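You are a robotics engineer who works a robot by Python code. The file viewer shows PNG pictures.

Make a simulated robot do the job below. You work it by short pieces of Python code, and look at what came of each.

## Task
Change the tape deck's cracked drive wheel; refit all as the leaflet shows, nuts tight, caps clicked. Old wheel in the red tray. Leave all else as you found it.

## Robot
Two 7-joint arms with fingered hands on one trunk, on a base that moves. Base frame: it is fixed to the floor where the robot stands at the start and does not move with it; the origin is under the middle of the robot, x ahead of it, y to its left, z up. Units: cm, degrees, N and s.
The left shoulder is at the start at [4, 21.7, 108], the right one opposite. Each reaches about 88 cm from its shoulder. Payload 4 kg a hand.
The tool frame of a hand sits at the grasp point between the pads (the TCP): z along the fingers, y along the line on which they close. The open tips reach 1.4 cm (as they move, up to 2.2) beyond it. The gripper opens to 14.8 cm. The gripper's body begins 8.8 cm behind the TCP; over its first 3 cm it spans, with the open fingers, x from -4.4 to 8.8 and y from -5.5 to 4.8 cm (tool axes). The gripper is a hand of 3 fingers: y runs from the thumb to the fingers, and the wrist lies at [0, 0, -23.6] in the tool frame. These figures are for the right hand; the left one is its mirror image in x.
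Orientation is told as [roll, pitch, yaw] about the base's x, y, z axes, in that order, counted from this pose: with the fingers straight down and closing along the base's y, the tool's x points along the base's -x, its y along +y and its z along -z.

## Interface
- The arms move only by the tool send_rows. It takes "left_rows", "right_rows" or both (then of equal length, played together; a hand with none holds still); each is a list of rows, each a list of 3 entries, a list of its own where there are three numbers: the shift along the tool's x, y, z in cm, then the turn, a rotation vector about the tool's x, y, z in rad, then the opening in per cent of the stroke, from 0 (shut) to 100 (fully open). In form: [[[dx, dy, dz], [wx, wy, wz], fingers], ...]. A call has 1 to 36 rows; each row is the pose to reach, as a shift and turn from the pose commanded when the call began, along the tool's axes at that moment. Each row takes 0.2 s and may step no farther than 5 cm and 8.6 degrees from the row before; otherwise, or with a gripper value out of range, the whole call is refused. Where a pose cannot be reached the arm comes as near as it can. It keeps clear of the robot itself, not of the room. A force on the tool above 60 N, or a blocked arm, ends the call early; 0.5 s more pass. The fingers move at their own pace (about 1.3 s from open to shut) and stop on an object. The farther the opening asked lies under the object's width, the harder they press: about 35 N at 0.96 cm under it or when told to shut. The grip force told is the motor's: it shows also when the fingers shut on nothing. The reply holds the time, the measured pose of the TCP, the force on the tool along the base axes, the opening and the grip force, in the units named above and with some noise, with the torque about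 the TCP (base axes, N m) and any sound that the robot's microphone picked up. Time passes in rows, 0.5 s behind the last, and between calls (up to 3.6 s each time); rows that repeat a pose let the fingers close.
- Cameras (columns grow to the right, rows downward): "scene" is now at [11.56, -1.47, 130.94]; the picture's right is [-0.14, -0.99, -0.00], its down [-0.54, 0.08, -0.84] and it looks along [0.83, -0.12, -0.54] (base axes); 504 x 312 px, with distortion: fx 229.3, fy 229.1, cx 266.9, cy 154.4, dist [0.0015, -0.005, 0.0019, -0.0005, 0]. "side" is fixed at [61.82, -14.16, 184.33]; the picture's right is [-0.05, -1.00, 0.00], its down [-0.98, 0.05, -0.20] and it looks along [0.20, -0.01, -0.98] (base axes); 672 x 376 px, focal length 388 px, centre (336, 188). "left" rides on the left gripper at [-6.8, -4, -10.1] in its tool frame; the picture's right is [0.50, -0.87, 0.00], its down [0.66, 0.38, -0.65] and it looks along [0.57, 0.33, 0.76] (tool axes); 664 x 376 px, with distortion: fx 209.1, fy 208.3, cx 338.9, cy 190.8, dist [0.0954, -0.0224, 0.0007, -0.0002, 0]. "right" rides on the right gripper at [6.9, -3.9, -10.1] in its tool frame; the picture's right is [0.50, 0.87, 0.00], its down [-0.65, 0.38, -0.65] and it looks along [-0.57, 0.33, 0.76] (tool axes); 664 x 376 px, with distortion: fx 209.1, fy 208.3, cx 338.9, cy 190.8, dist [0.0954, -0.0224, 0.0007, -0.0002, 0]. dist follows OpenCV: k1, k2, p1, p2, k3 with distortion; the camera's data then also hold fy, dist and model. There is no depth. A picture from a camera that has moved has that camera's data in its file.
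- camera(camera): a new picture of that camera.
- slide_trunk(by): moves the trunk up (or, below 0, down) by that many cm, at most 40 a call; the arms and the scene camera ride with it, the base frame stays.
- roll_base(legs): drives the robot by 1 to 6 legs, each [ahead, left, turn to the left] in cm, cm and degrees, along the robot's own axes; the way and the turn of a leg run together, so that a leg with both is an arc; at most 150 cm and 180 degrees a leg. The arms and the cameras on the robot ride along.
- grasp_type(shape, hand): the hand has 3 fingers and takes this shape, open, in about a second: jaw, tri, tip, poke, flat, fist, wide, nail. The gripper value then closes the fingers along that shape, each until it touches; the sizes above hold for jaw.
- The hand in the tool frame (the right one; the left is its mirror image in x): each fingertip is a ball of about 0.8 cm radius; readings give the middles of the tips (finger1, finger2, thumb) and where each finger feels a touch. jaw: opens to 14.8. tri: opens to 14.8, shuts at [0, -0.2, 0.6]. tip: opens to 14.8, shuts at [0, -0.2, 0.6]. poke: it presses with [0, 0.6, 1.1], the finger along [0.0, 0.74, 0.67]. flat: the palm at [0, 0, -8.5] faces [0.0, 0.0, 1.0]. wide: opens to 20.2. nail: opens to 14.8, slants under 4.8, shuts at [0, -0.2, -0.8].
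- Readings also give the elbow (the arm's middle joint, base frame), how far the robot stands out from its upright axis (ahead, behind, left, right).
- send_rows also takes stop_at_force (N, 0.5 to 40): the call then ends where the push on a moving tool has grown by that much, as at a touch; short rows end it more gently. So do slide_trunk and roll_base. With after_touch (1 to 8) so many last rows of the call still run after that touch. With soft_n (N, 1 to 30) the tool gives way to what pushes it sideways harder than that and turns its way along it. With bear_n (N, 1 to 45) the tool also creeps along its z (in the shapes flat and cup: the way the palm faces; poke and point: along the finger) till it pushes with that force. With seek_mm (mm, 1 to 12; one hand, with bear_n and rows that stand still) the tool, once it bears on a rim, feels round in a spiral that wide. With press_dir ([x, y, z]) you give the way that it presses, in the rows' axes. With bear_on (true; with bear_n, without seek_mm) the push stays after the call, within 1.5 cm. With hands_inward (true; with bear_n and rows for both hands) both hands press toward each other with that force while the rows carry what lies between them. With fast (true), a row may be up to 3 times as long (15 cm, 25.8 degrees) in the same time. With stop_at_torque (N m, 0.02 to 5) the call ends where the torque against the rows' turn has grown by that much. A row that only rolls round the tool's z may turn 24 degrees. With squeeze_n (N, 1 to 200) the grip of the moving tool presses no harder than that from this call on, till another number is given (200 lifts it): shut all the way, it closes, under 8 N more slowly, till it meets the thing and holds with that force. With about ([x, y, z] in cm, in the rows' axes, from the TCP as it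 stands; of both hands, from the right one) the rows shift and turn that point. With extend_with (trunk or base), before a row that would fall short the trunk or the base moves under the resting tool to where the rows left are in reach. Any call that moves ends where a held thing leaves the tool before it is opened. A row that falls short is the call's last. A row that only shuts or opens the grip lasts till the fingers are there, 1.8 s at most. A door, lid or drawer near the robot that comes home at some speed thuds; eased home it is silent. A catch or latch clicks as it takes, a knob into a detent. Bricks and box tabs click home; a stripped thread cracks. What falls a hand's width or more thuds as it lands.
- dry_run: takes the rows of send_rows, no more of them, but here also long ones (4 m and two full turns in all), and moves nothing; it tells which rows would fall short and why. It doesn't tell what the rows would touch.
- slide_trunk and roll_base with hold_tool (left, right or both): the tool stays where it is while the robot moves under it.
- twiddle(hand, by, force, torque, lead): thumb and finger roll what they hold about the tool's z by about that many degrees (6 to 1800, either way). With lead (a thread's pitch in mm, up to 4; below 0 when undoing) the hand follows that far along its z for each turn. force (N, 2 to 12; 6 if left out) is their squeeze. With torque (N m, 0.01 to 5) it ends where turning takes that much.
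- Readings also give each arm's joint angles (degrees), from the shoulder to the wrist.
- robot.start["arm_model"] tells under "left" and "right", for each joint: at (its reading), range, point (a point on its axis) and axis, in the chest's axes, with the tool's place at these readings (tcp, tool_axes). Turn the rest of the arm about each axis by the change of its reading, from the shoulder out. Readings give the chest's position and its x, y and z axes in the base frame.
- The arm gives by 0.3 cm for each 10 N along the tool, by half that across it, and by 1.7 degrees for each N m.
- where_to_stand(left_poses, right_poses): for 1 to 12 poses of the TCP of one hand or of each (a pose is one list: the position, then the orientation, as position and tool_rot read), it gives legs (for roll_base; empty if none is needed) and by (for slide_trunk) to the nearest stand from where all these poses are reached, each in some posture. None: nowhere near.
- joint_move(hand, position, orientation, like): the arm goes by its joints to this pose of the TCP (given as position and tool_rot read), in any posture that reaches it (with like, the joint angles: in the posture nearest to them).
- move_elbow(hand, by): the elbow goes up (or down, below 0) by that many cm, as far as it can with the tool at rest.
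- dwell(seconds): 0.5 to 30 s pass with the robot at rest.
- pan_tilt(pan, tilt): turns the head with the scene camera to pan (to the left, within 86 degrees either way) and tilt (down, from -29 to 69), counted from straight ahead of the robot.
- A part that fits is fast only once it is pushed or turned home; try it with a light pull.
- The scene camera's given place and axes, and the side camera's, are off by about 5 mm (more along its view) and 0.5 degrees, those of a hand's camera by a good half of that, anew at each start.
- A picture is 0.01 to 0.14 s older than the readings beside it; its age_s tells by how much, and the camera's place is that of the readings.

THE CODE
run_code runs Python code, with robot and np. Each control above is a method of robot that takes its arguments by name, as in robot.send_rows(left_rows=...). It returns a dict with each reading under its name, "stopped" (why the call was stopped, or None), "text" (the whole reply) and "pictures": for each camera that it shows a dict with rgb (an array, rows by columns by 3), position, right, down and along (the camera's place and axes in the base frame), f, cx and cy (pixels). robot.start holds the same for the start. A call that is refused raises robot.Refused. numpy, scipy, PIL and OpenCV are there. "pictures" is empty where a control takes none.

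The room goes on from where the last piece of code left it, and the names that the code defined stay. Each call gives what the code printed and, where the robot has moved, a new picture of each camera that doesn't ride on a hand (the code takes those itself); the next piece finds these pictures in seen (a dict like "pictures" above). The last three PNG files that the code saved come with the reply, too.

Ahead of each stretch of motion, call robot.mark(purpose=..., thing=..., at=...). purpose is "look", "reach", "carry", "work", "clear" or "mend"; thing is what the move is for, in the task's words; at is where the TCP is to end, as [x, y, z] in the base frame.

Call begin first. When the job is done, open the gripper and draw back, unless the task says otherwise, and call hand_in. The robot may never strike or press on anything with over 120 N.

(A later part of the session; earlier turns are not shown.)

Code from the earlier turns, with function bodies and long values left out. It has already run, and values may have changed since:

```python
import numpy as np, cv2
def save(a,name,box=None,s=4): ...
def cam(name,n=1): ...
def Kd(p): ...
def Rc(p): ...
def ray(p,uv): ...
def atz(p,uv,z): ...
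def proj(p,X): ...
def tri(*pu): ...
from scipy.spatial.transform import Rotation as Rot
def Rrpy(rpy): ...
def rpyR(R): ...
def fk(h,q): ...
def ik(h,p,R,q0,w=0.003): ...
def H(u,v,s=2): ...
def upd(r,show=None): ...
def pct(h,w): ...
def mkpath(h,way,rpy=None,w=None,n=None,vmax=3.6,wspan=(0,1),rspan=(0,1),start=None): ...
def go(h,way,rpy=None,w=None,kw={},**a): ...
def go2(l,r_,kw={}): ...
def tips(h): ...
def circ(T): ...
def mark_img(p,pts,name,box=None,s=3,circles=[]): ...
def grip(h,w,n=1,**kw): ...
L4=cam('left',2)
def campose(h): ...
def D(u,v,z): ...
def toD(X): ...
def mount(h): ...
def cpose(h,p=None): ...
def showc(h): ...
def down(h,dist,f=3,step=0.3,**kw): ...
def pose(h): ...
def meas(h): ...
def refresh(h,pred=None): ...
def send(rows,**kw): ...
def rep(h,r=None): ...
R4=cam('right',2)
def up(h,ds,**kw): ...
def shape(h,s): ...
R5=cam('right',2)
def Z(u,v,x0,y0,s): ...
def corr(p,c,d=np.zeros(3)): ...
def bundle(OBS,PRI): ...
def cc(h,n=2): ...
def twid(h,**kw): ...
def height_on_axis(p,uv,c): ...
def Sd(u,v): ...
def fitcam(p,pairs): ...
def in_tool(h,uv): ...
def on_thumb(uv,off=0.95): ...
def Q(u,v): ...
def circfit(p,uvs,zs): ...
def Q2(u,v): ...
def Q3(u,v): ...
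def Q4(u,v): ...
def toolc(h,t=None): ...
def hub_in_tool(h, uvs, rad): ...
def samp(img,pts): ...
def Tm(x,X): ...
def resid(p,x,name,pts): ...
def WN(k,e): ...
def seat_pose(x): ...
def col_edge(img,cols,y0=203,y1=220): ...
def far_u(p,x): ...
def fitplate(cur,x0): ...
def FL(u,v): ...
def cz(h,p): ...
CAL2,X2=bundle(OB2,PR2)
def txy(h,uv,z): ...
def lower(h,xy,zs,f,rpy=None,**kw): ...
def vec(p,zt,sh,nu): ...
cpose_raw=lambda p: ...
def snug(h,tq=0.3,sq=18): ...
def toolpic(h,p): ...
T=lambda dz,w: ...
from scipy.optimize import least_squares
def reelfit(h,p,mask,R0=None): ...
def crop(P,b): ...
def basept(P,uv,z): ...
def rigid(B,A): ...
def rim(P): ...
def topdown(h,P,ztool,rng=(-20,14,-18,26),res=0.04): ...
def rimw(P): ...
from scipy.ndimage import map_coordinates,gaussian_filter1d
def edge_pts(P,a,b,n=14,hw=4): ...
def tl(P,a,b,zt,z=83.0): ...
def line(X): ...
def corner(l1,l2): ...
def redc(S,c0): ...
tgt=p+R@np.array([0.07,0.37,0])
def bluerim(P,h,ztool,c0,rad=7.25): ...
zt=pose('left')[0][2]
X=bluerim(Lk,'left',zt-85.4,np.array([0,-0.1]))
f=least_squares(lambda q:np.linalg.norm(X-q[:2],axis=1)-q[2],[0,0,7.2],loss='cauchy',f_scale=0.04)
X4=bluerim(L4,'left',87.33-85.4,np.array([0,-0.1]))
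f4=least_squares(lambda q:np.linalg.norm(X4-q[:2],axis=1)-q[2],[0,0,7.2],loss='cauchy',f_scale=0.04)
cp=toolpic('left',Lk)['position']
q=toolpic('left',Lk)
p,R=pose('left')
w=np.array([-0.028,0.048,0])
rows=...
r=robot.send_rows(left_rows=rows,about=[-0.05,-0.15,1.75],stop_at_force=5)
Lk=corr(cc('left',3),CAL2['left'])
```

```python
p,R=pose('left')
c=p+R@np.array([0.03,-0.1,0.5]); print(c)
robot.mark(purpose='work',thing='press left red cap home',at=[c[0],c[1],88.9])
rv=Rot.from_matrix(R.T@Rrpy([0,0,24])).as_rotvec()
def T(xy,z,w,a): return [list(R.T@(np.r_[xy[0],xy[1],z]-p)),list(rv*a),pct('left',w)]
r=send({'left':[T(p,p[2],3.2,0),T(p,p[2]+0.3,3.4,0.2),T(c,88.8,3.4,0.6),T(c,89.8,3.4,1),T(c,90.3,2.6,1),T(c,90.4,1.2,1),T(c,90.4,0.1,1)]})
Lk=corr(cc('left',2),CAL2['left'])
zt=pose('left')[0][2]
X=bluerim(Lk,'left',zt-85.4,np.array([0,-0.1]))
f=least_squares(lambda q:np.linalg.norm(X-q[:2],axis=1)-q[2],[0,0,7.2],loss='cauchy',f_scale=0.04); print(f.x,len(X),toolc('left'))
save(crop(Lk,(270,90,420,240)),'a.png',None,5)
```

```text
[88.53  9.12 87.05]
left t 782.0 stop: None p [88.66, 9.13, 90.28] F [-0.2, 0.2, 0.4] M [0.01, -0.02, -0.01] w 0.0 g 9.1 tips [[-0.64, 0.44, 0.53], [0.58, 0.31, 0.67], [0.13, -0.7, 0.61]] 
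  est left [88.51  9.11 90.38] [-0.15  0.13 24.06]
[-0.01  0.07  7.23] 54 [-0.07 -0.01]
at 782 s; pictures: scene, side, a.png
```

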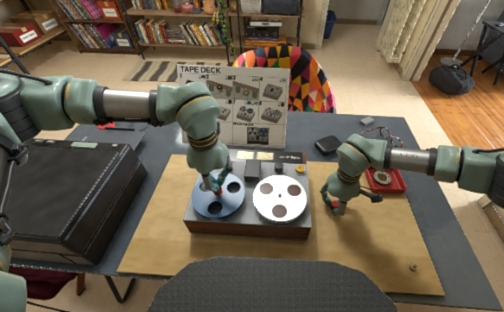

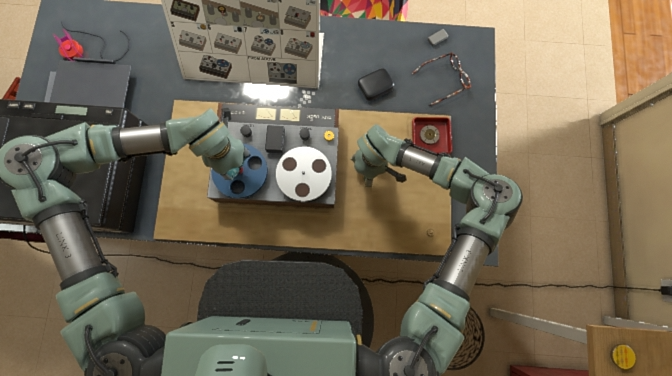

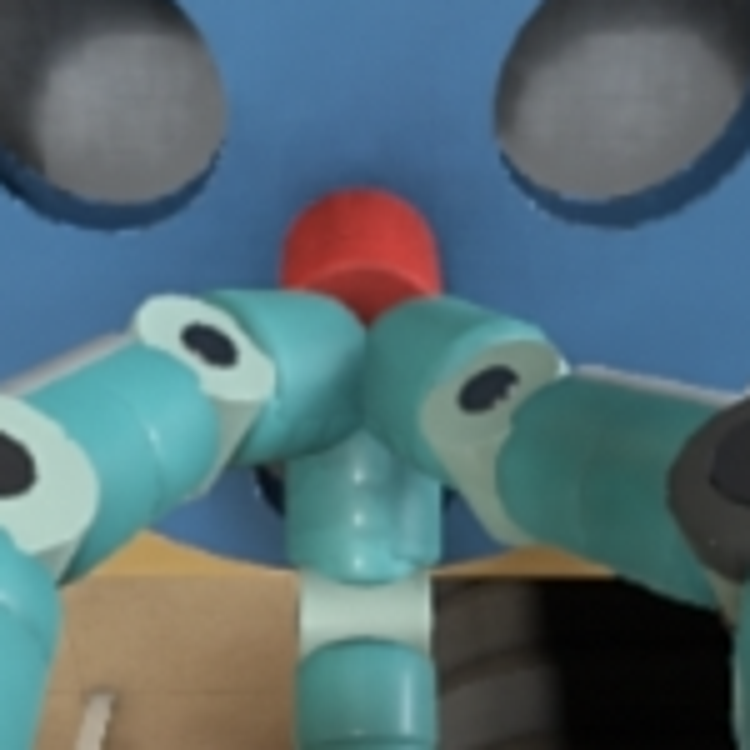

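```python
p,R=pose('left')
t=p+R@np.array([0.0,0.06,0])
r=lower('left',t[:2],[89.8,89.45,89.2,89.0,88.8,88.6,88.4,88.2,88.0,87.8,87.6],18)
print(r.get('heard'))
Lk=corr(cc('left',2),CAL2['left'])
save(crop(Lk,(270,90,420,240)),'a.png',None,5)
```

```text
left t 784.4 stop: stopped in row 9 (left hand): the force on the tool changed by as much as was asked; the commanded pose now lies on the row's line, as far along as the tool got p [88.55, 9.18, 89.1] F [-0.3, 1.4, 2.0] M [0.03, -0.01, 0.01] w 0.0 g 9.5 tips [[-0.64, 0.44, 0.53], [0.49, 0.34, 0.57], [0.03, -0.65, 0.67]] {'heard': 'snap', 'stopped in row 9 (left hand)': "the force on the tool changed by as much as was asked; the commanded pose now lies on the row's line, as far along as the tool got"}
  est left [88.46  9.24 89.1 ] [-0.06  0.22 24.02]
snap
at 784 s; pictures: scene, side, a.png
```

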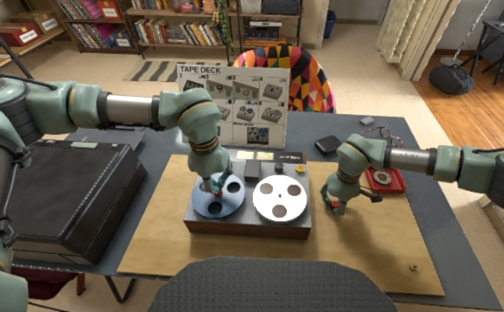

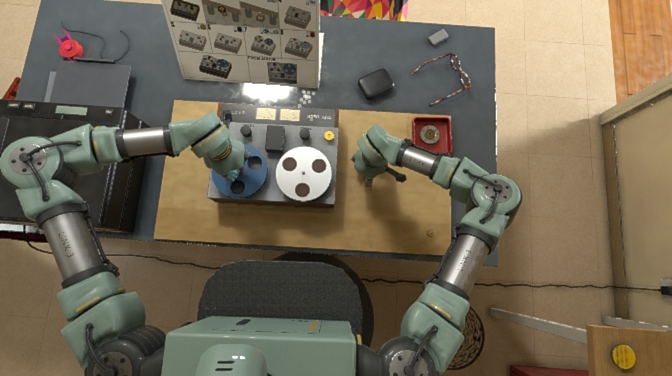

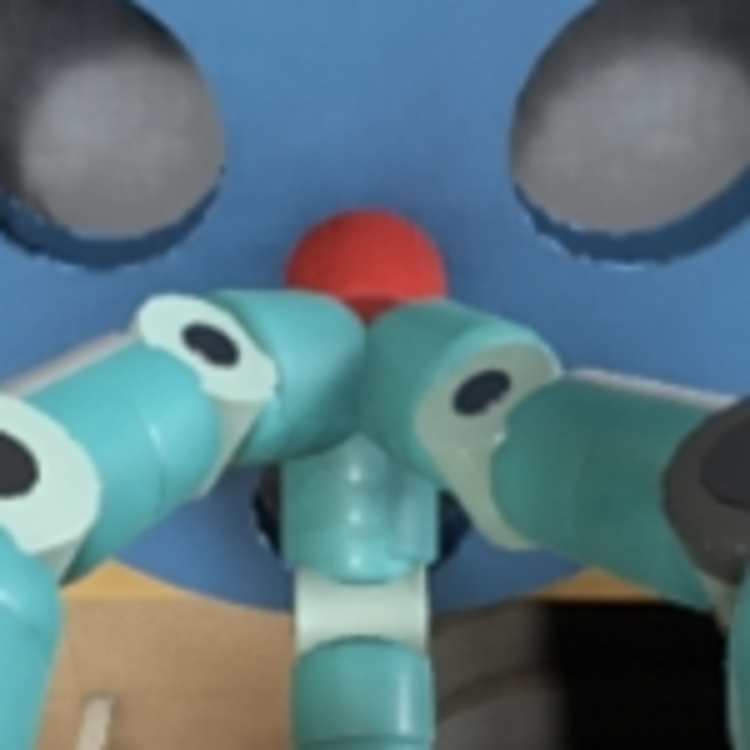

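```python
robot.mark(purpose='carry',thing='right red cap to the right spindle (left hand draws back)',at=[86.95,-7.8,91.1])
pl=pose('left')[0]; pr=pose('right')[0]
r=go2(dict(way=[[pl[0],pl[1],91.5],[86.5,14,96.5],[80,27,99]],rpy=[0,0,24],w=14.8,wspan=(0.25,1)),
      dict(way=[[pr[0],pr[1],80],[89,-24.5,87.5],[88,-17.5,91.3],[87.1,-9.5,91.5],[86.95,-7.85,91.1]],rpy=[0,0,24]))
print(r['stopped'],toolc('right'))
Rk=corr(cc('right',3),CAL2['right'])
save(np.hstack([crop(Rk,(300,120,380,210)),crop(R5,(300,120,380,210))]),'a.png',None,8)
```

```text
left t 788.1 stop: None p [79.8, 26.91, 98.92] F [-0.2, 0.3, 0.1] M [-0.01, 0.0, 0.0] w 14.56 g 0.1 tips [[-7.04, 4.12, 0.59], [6.96, 4.1, 0.6], [-0.03, -8.2, 0.58]] 
right t 788.1 stop: None p [87.0, -7.79, 91.18] F [0.0, -0.9, -0.1] M [0.0, 0.02, -0.04] w 1.95 g 8.9 tips [[1.41, 0.82, 0.44], [-1.55, 0.86, 0.59], [0.01, -1.64, 0.61]] {'touch': [[1.05, 0.47, 0.52], [-1.08, 0.54, 0.53], [0.0, -1.07, 0.5]]}
  est left [79.86 26.95 98.94] [-0.06 -0.17 24.05]
  est right [86.99 -7.82 91.14] [ 0.1   0.01 24.23]
None [-0.08  0.04]
at 788 s; pictures: scene, side, a.png
```

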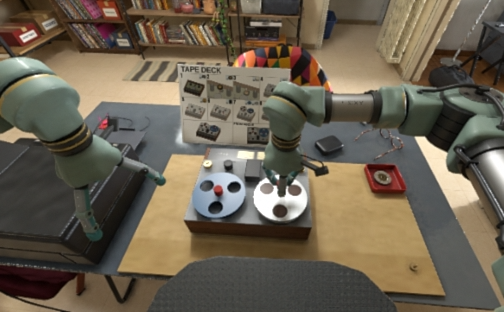

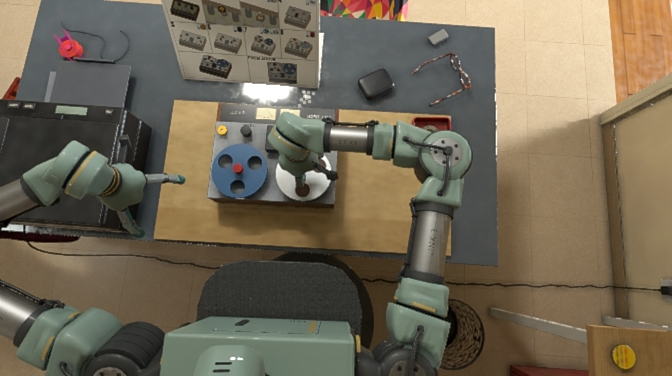

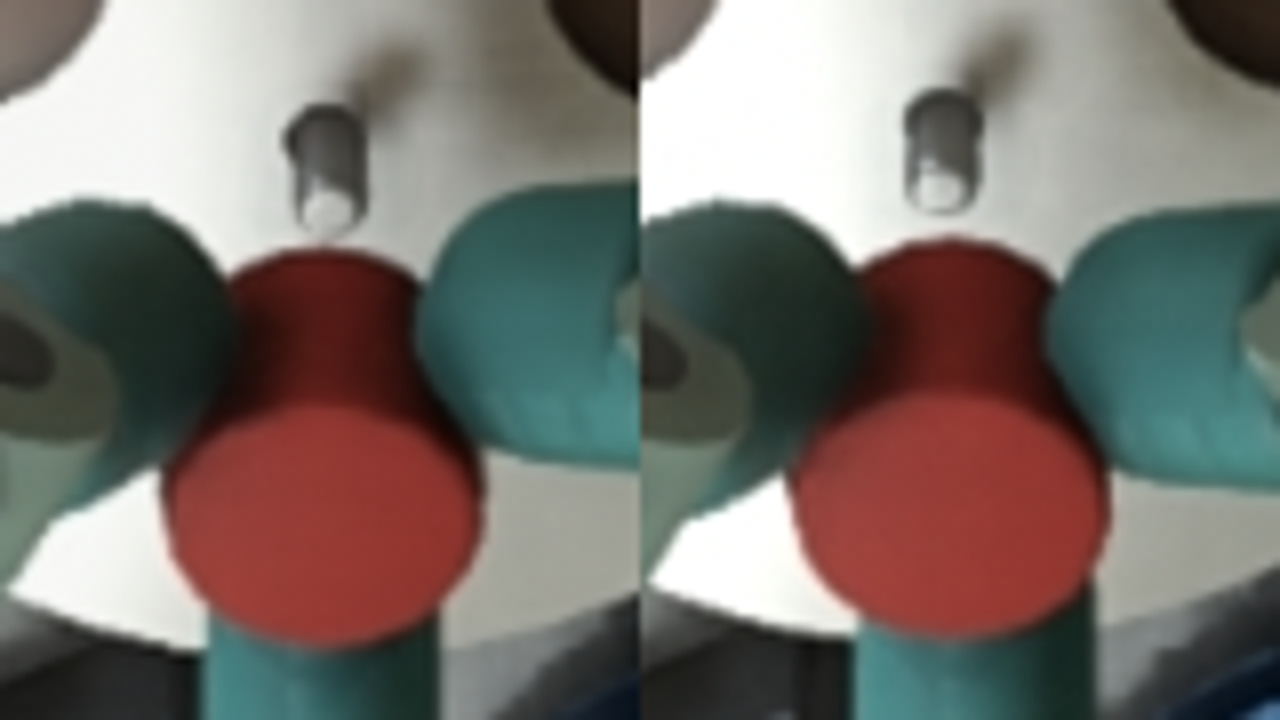

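```python
zt=pose('right')[0][2]
ct=txy('right',Z(323,522,300,120,8),-0.32); print('cap top',ct)
e=txy('right',Z(326,247,300,120,8),1.73); print('edge',e,'bottom centre',e+1.13*np.array([-0.87,0.5]))
pin=txy('right',Z(328,212,300,120,8),zt-86.7); print('pin top',pin,'pin foot',txy('right',Z(329,143,300,120,8),zt-85.38))
q=toolpic('right',Rk)
mark_img(q,[],'l.png',(305,125,375,205),12,[(np.r_[ct,-0.32],1.13),(np.r_[ct,1.73],1.13),(np.r_[pin,zt-85.38],0.33),(np.r_[pin,zt-86.7],0.25)])
```

```text
cap top [ 0.08 -0.01]
edge [ 1.07 -0.55] bottom centre [0.08 0.02]
pin top [0.06 0.1 ] pin foot [0.11 0.09]
at 788 s; pictures: l.png
```

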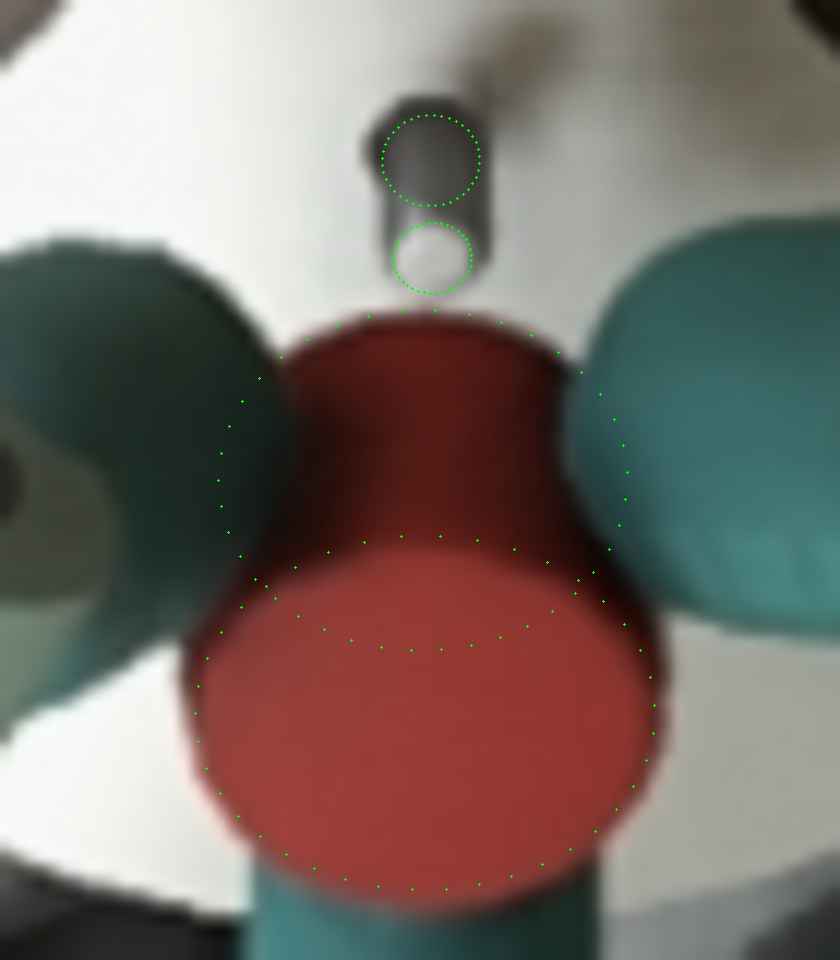

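```python
p,R=pose('right')
tgt=p+R@np.array([0.03,0.08,0]); print(tgt)
robot.mark(purpose='carry',thing='right red cap onto the spindle',at=[tgt[0],tgt[1],87.5])
r=lower('right',tgt[:2],[90.3,89.6,89.1,88.75,88.5,88.3,88.1,87.85,87.6,87.45,87.35],4)
print(r['stopped'],r.get('heard'),toolc('right'))
Rk=corr(cc('right',3),CAL2['right'])
save(np.hstack([crop(Rk,(270,90,420,240)),crop(R4,(270,90,420,240))]),'a.png',None,4.5)
```

```text
[86.93 -7.76 91.14]
right t 791.1 stop: stopped in row 11 (right hand): the force on the tool changed by as much as was asked; the commanded pose now lies on the row's line, as far along as the tool got p [86.88, -7.84, 87.57] F [-0.2, 0.8, -0.6] M [0.01, -0.01, 0.01] w 1.99 g 8.8 tips [[1.46, 0.87, 0.56], [-1.55, 0.86, 0.59], [-0.02, -1.57, 0.52]] {'stopped in row 11 (right hand)': "the force on the tool changed by as much as was asked; the commanded pose now lies on the row's line, as far along as the tool got", 'touch': [[1.0, 0.64, 0.56], [-1.09, 0.48, 0.53], [0.09, -1.12, 0.39]]}
  est right [86.89 -7.82 87.53] [ 0.17  0.01 24.21]
stopped in row 11 (right hand): the force on the tool changed by as much as was asked; the commanded pose now lies on the row's line, as far along as the tool got None [-0.04  0.11]
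at 791 s; pictures: scene, side, a.png
```

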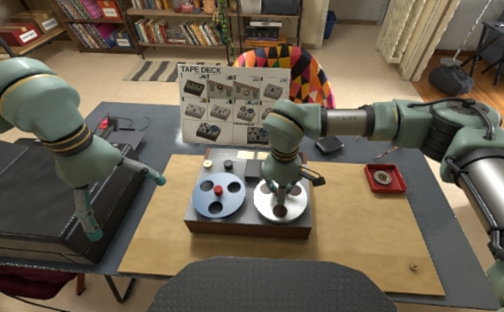

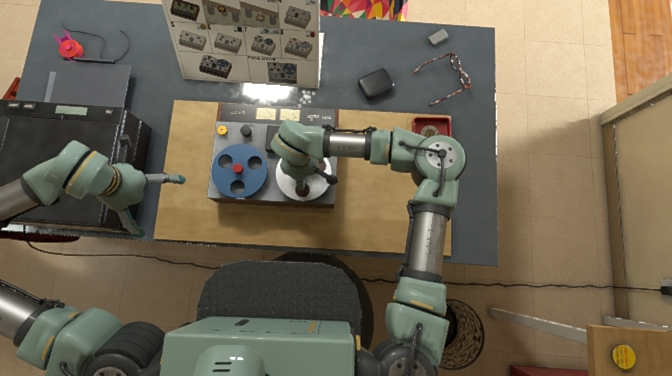

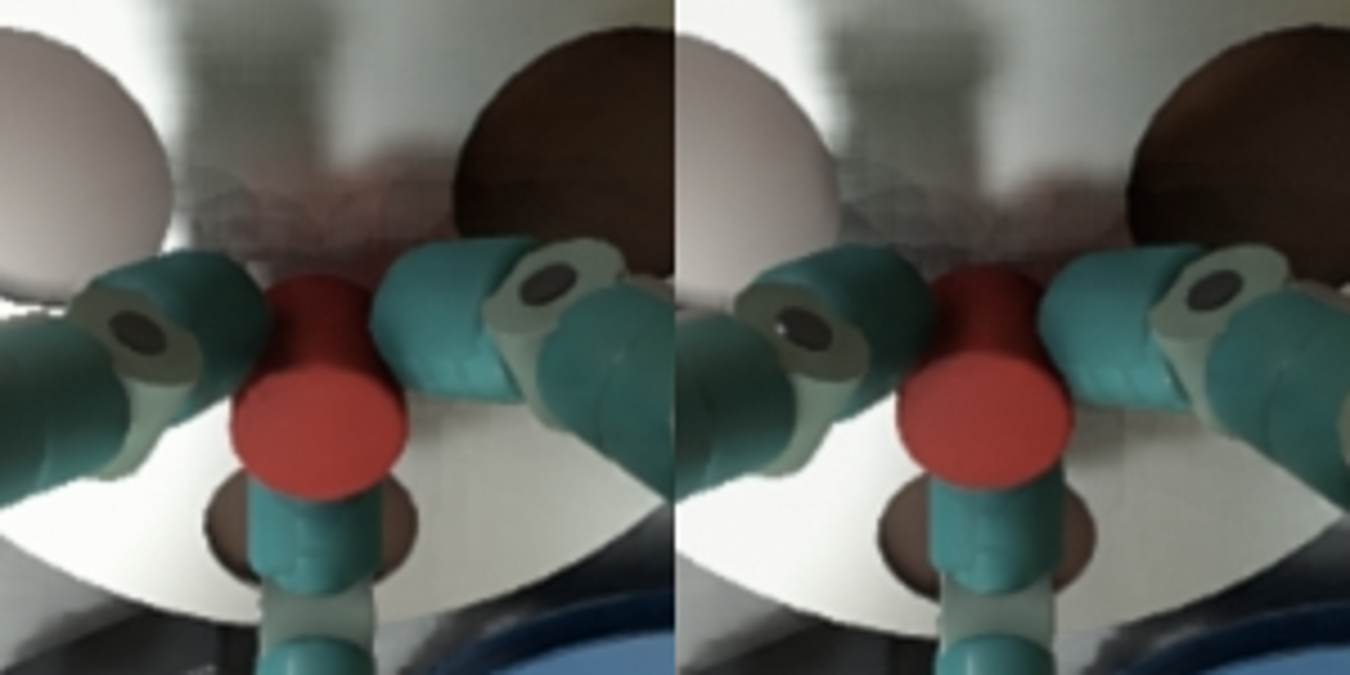

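```python
p,R=pose('right')
c=p+R@np.array([-0.04,0.1,0]); print(c)
robot.mark(purpose='work',thing='press right red cap home',at=[c[0],c[1],88.9])
def T(xy,z,w): return [list(R.T@(np.r_[xy[0],xy[1],z]-p)),[0,0,0],pct('right',w)]
r=send({'right':[T(p,p[2],3.2),T(p,p[2]+0.3,3.4),T(c,88.8,3.4),T(c,89.8,3.4),T(c,90.3,2.6),T(c,90.4,1.2),T(c,90.4,0.1)]})
Rk0=corr(cc('right',2),CAL2['right'])
if r['stopped'] is None:
    r=lower('right',c[:2],[89.8,89.45,89.2,89.0,88.8,88.6,88.4,88.2,88.0,87.8,87.6],18)
    print(r.get('heard'))
Rk=corr(cc('right',2),CAL2['right'])
save(np.hstack([crop(Rk0,(270,90,420,240)),crop(Rk,(270,90,420,240))]),'a.png',None,4.5)
```

```text
[86.89 -7.71 87.53]
right t 794.5 stop: None p [86.93, -7.75, 90.43] F [0.5, -0.2, 0.0] M [0.01, 0.02, -0.01] w 0.0 g 9.3 tips [[0.63, 0.34, 0.58], [-0.52, 0.43, 0.76], [-0.03, -0.59, 0.74]] 
  est right [86.92 -7.75 90.38] [ 0.16  0.03 24.18]
right t 798.0 stop: stopped in row 9 (right hand): the force on the tool changed by as much as was asked; the commanded pose now lies on the row's line, as far along as the tool got p [86.75, -7.71, 89.1] F [0.5, 0.3, 2.7] M [0.0, 0.01, -0.01] w 0.0 g 8.9 tips [[0.61, 0.37, 0.67], [-0.48, 0.38, 0.7], [-0.03, -0.59, 0.74]] {'heard': 'snap', 'stopped in row 9 (right hand)': "the force on the tool changed by as much as was asked; the commanded pose now lies on the row's line, as far along as the tool got"}
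  est right [86.85 -7.7  89.15] [ 0.03 -0.32 24.2 ]
snap
at 799 s; pictures: scene, side, a.png
```

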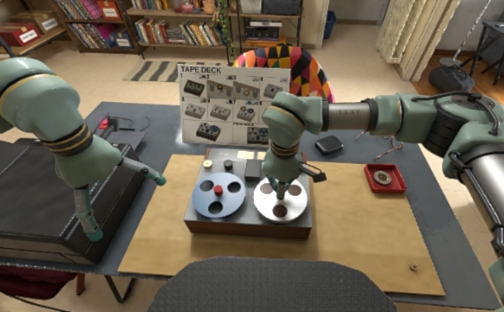

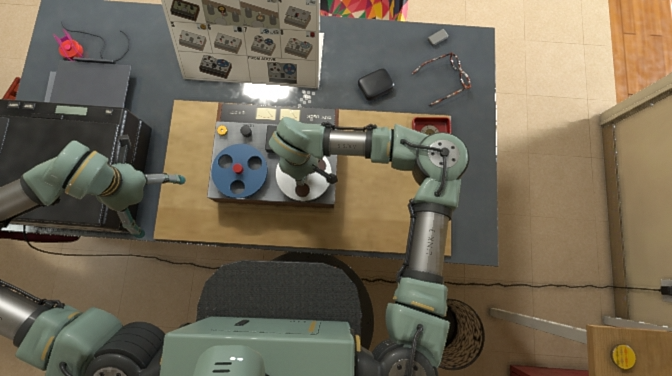

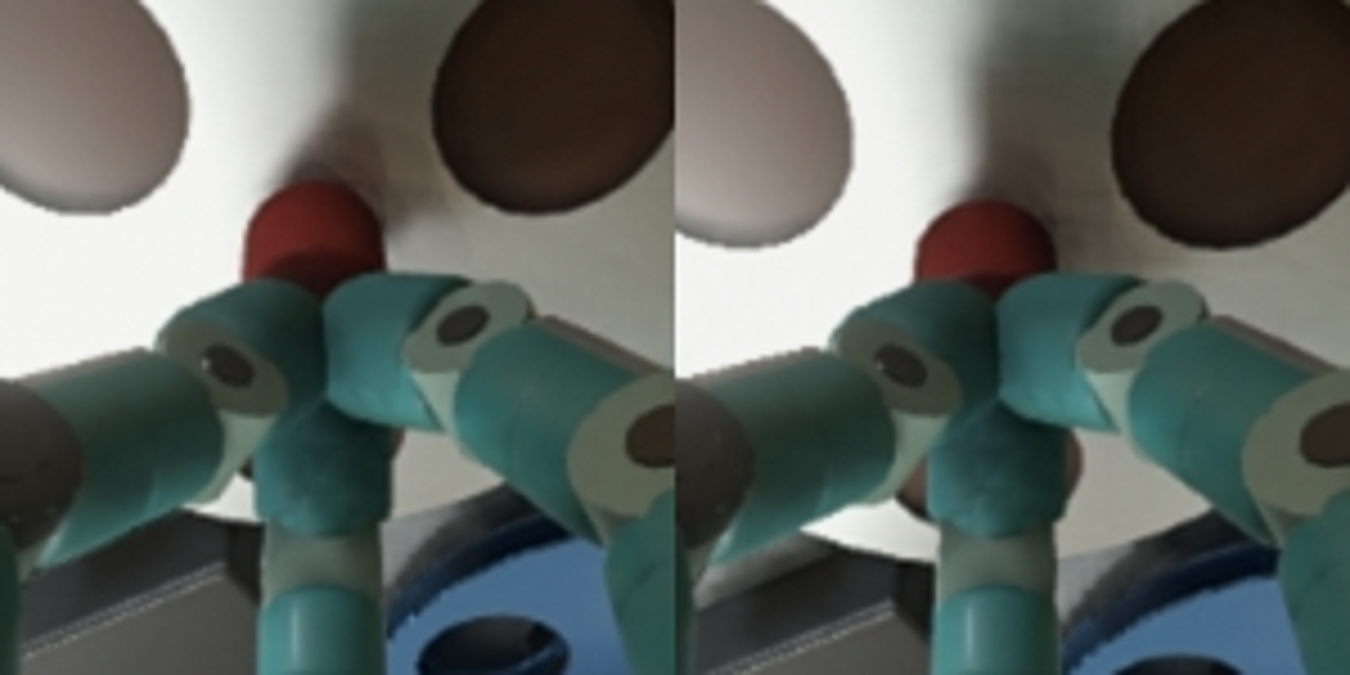

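```python
pr=pose('right')[0]
robot.mark(purpose='clear',thing='tape deck',at=[76,-28,99])
r=go('right',[[pr[0],pr[1],91.5],[84.5,-13,96.5],[76,-28,99]],[0,0,24],w=14.8,wspan=(0.25,1))
print(r['stopped'],r.get('heard'))
S=cam('side',4); S0=robot.start['pictures']['side']
save(np.vstack([S['rgb'][0:270,0:520],S0['rgb'][0:270,0:520]]),'s.png',None,2.2)
Sc=cam('scene',4); save(Sc['rgb'],'sc.png',(160,50,420,260),5)
Rk=cam('right',2); Lk=cam('left',2); save(np.vstack([Lk['rgb'],Rk['rgb']]),'lr.png',None,1.7)
```

```text
right t 802.5 stop: None p [75.72, -27.92, 99.23] F [0.9, -0.2, -0.4] M [-0.01, -0.01, 0.0] w 13.72 g 0.0 tips [[7.09, 4.11, 0.56], [-7.02, 3.99, 0.59], [-0.03, -7.88, 0.67]] 
  est right [ 75.72 -27.97  99.22] [-0.14  0.26 23.74]
None None
at 803 s; pictures: scene, side, s.png, sc.png, lr.png
```

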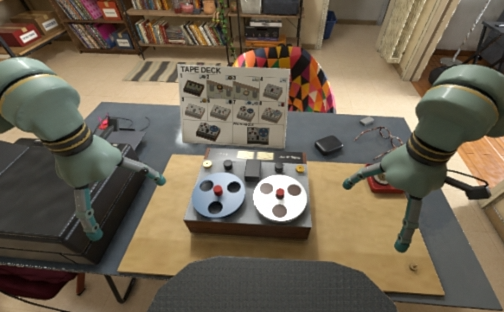

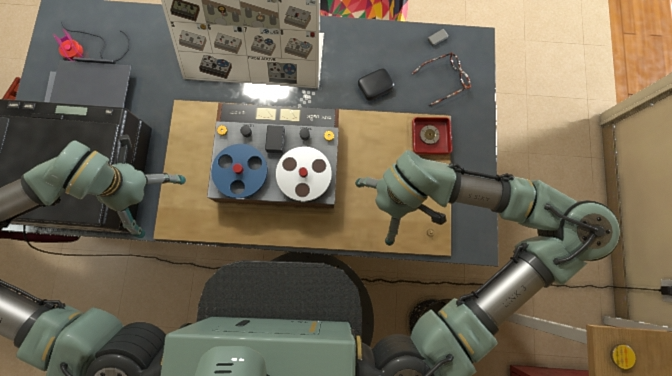

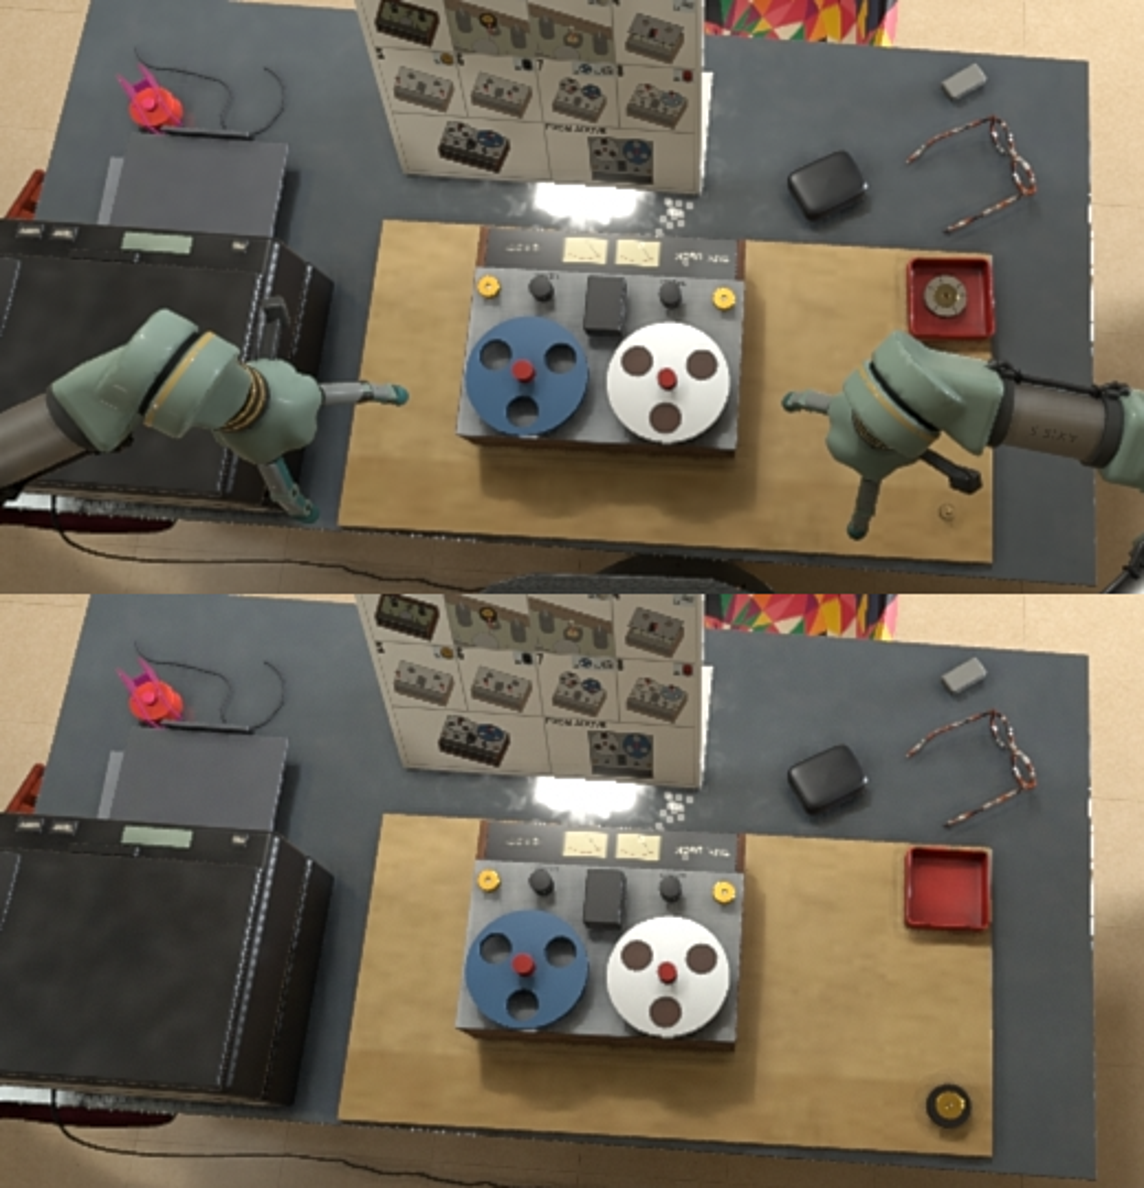

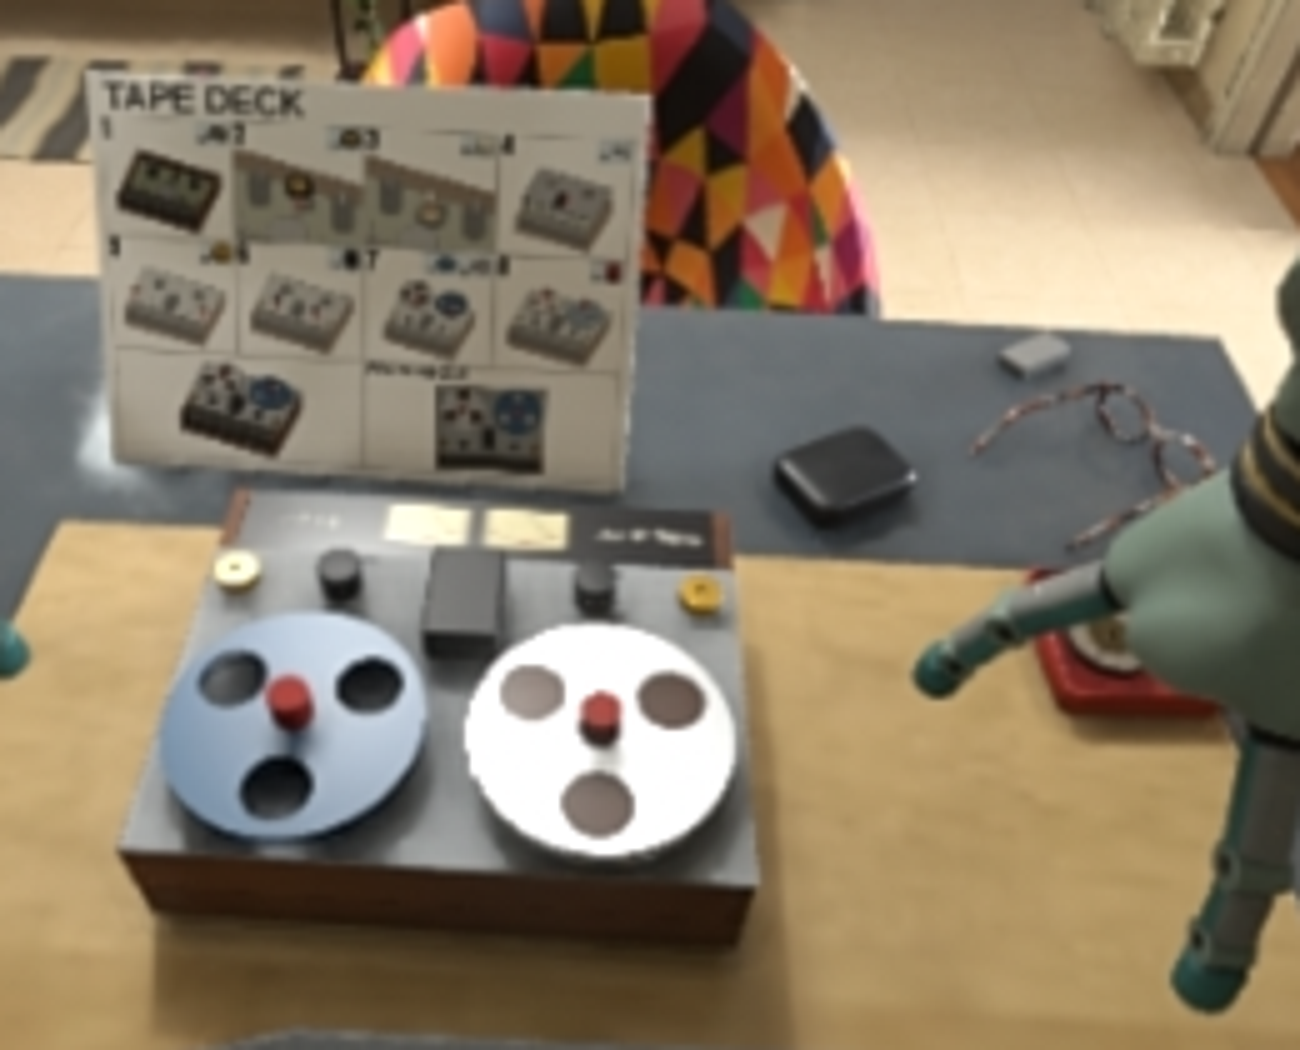

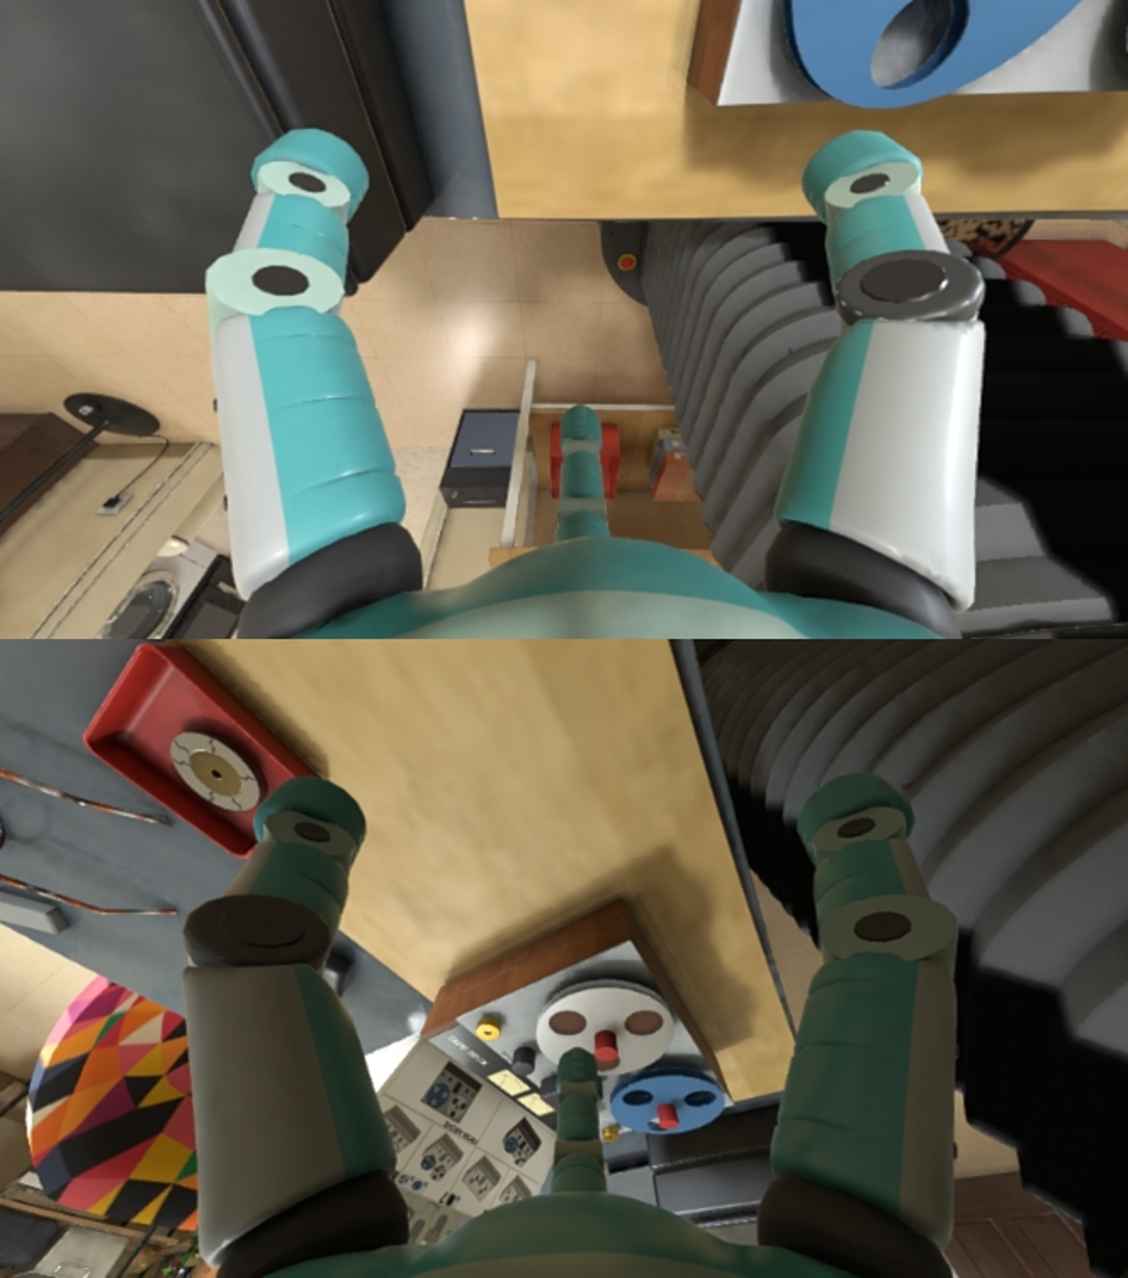

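Request:
hand_in()

```text
Handed in.
```

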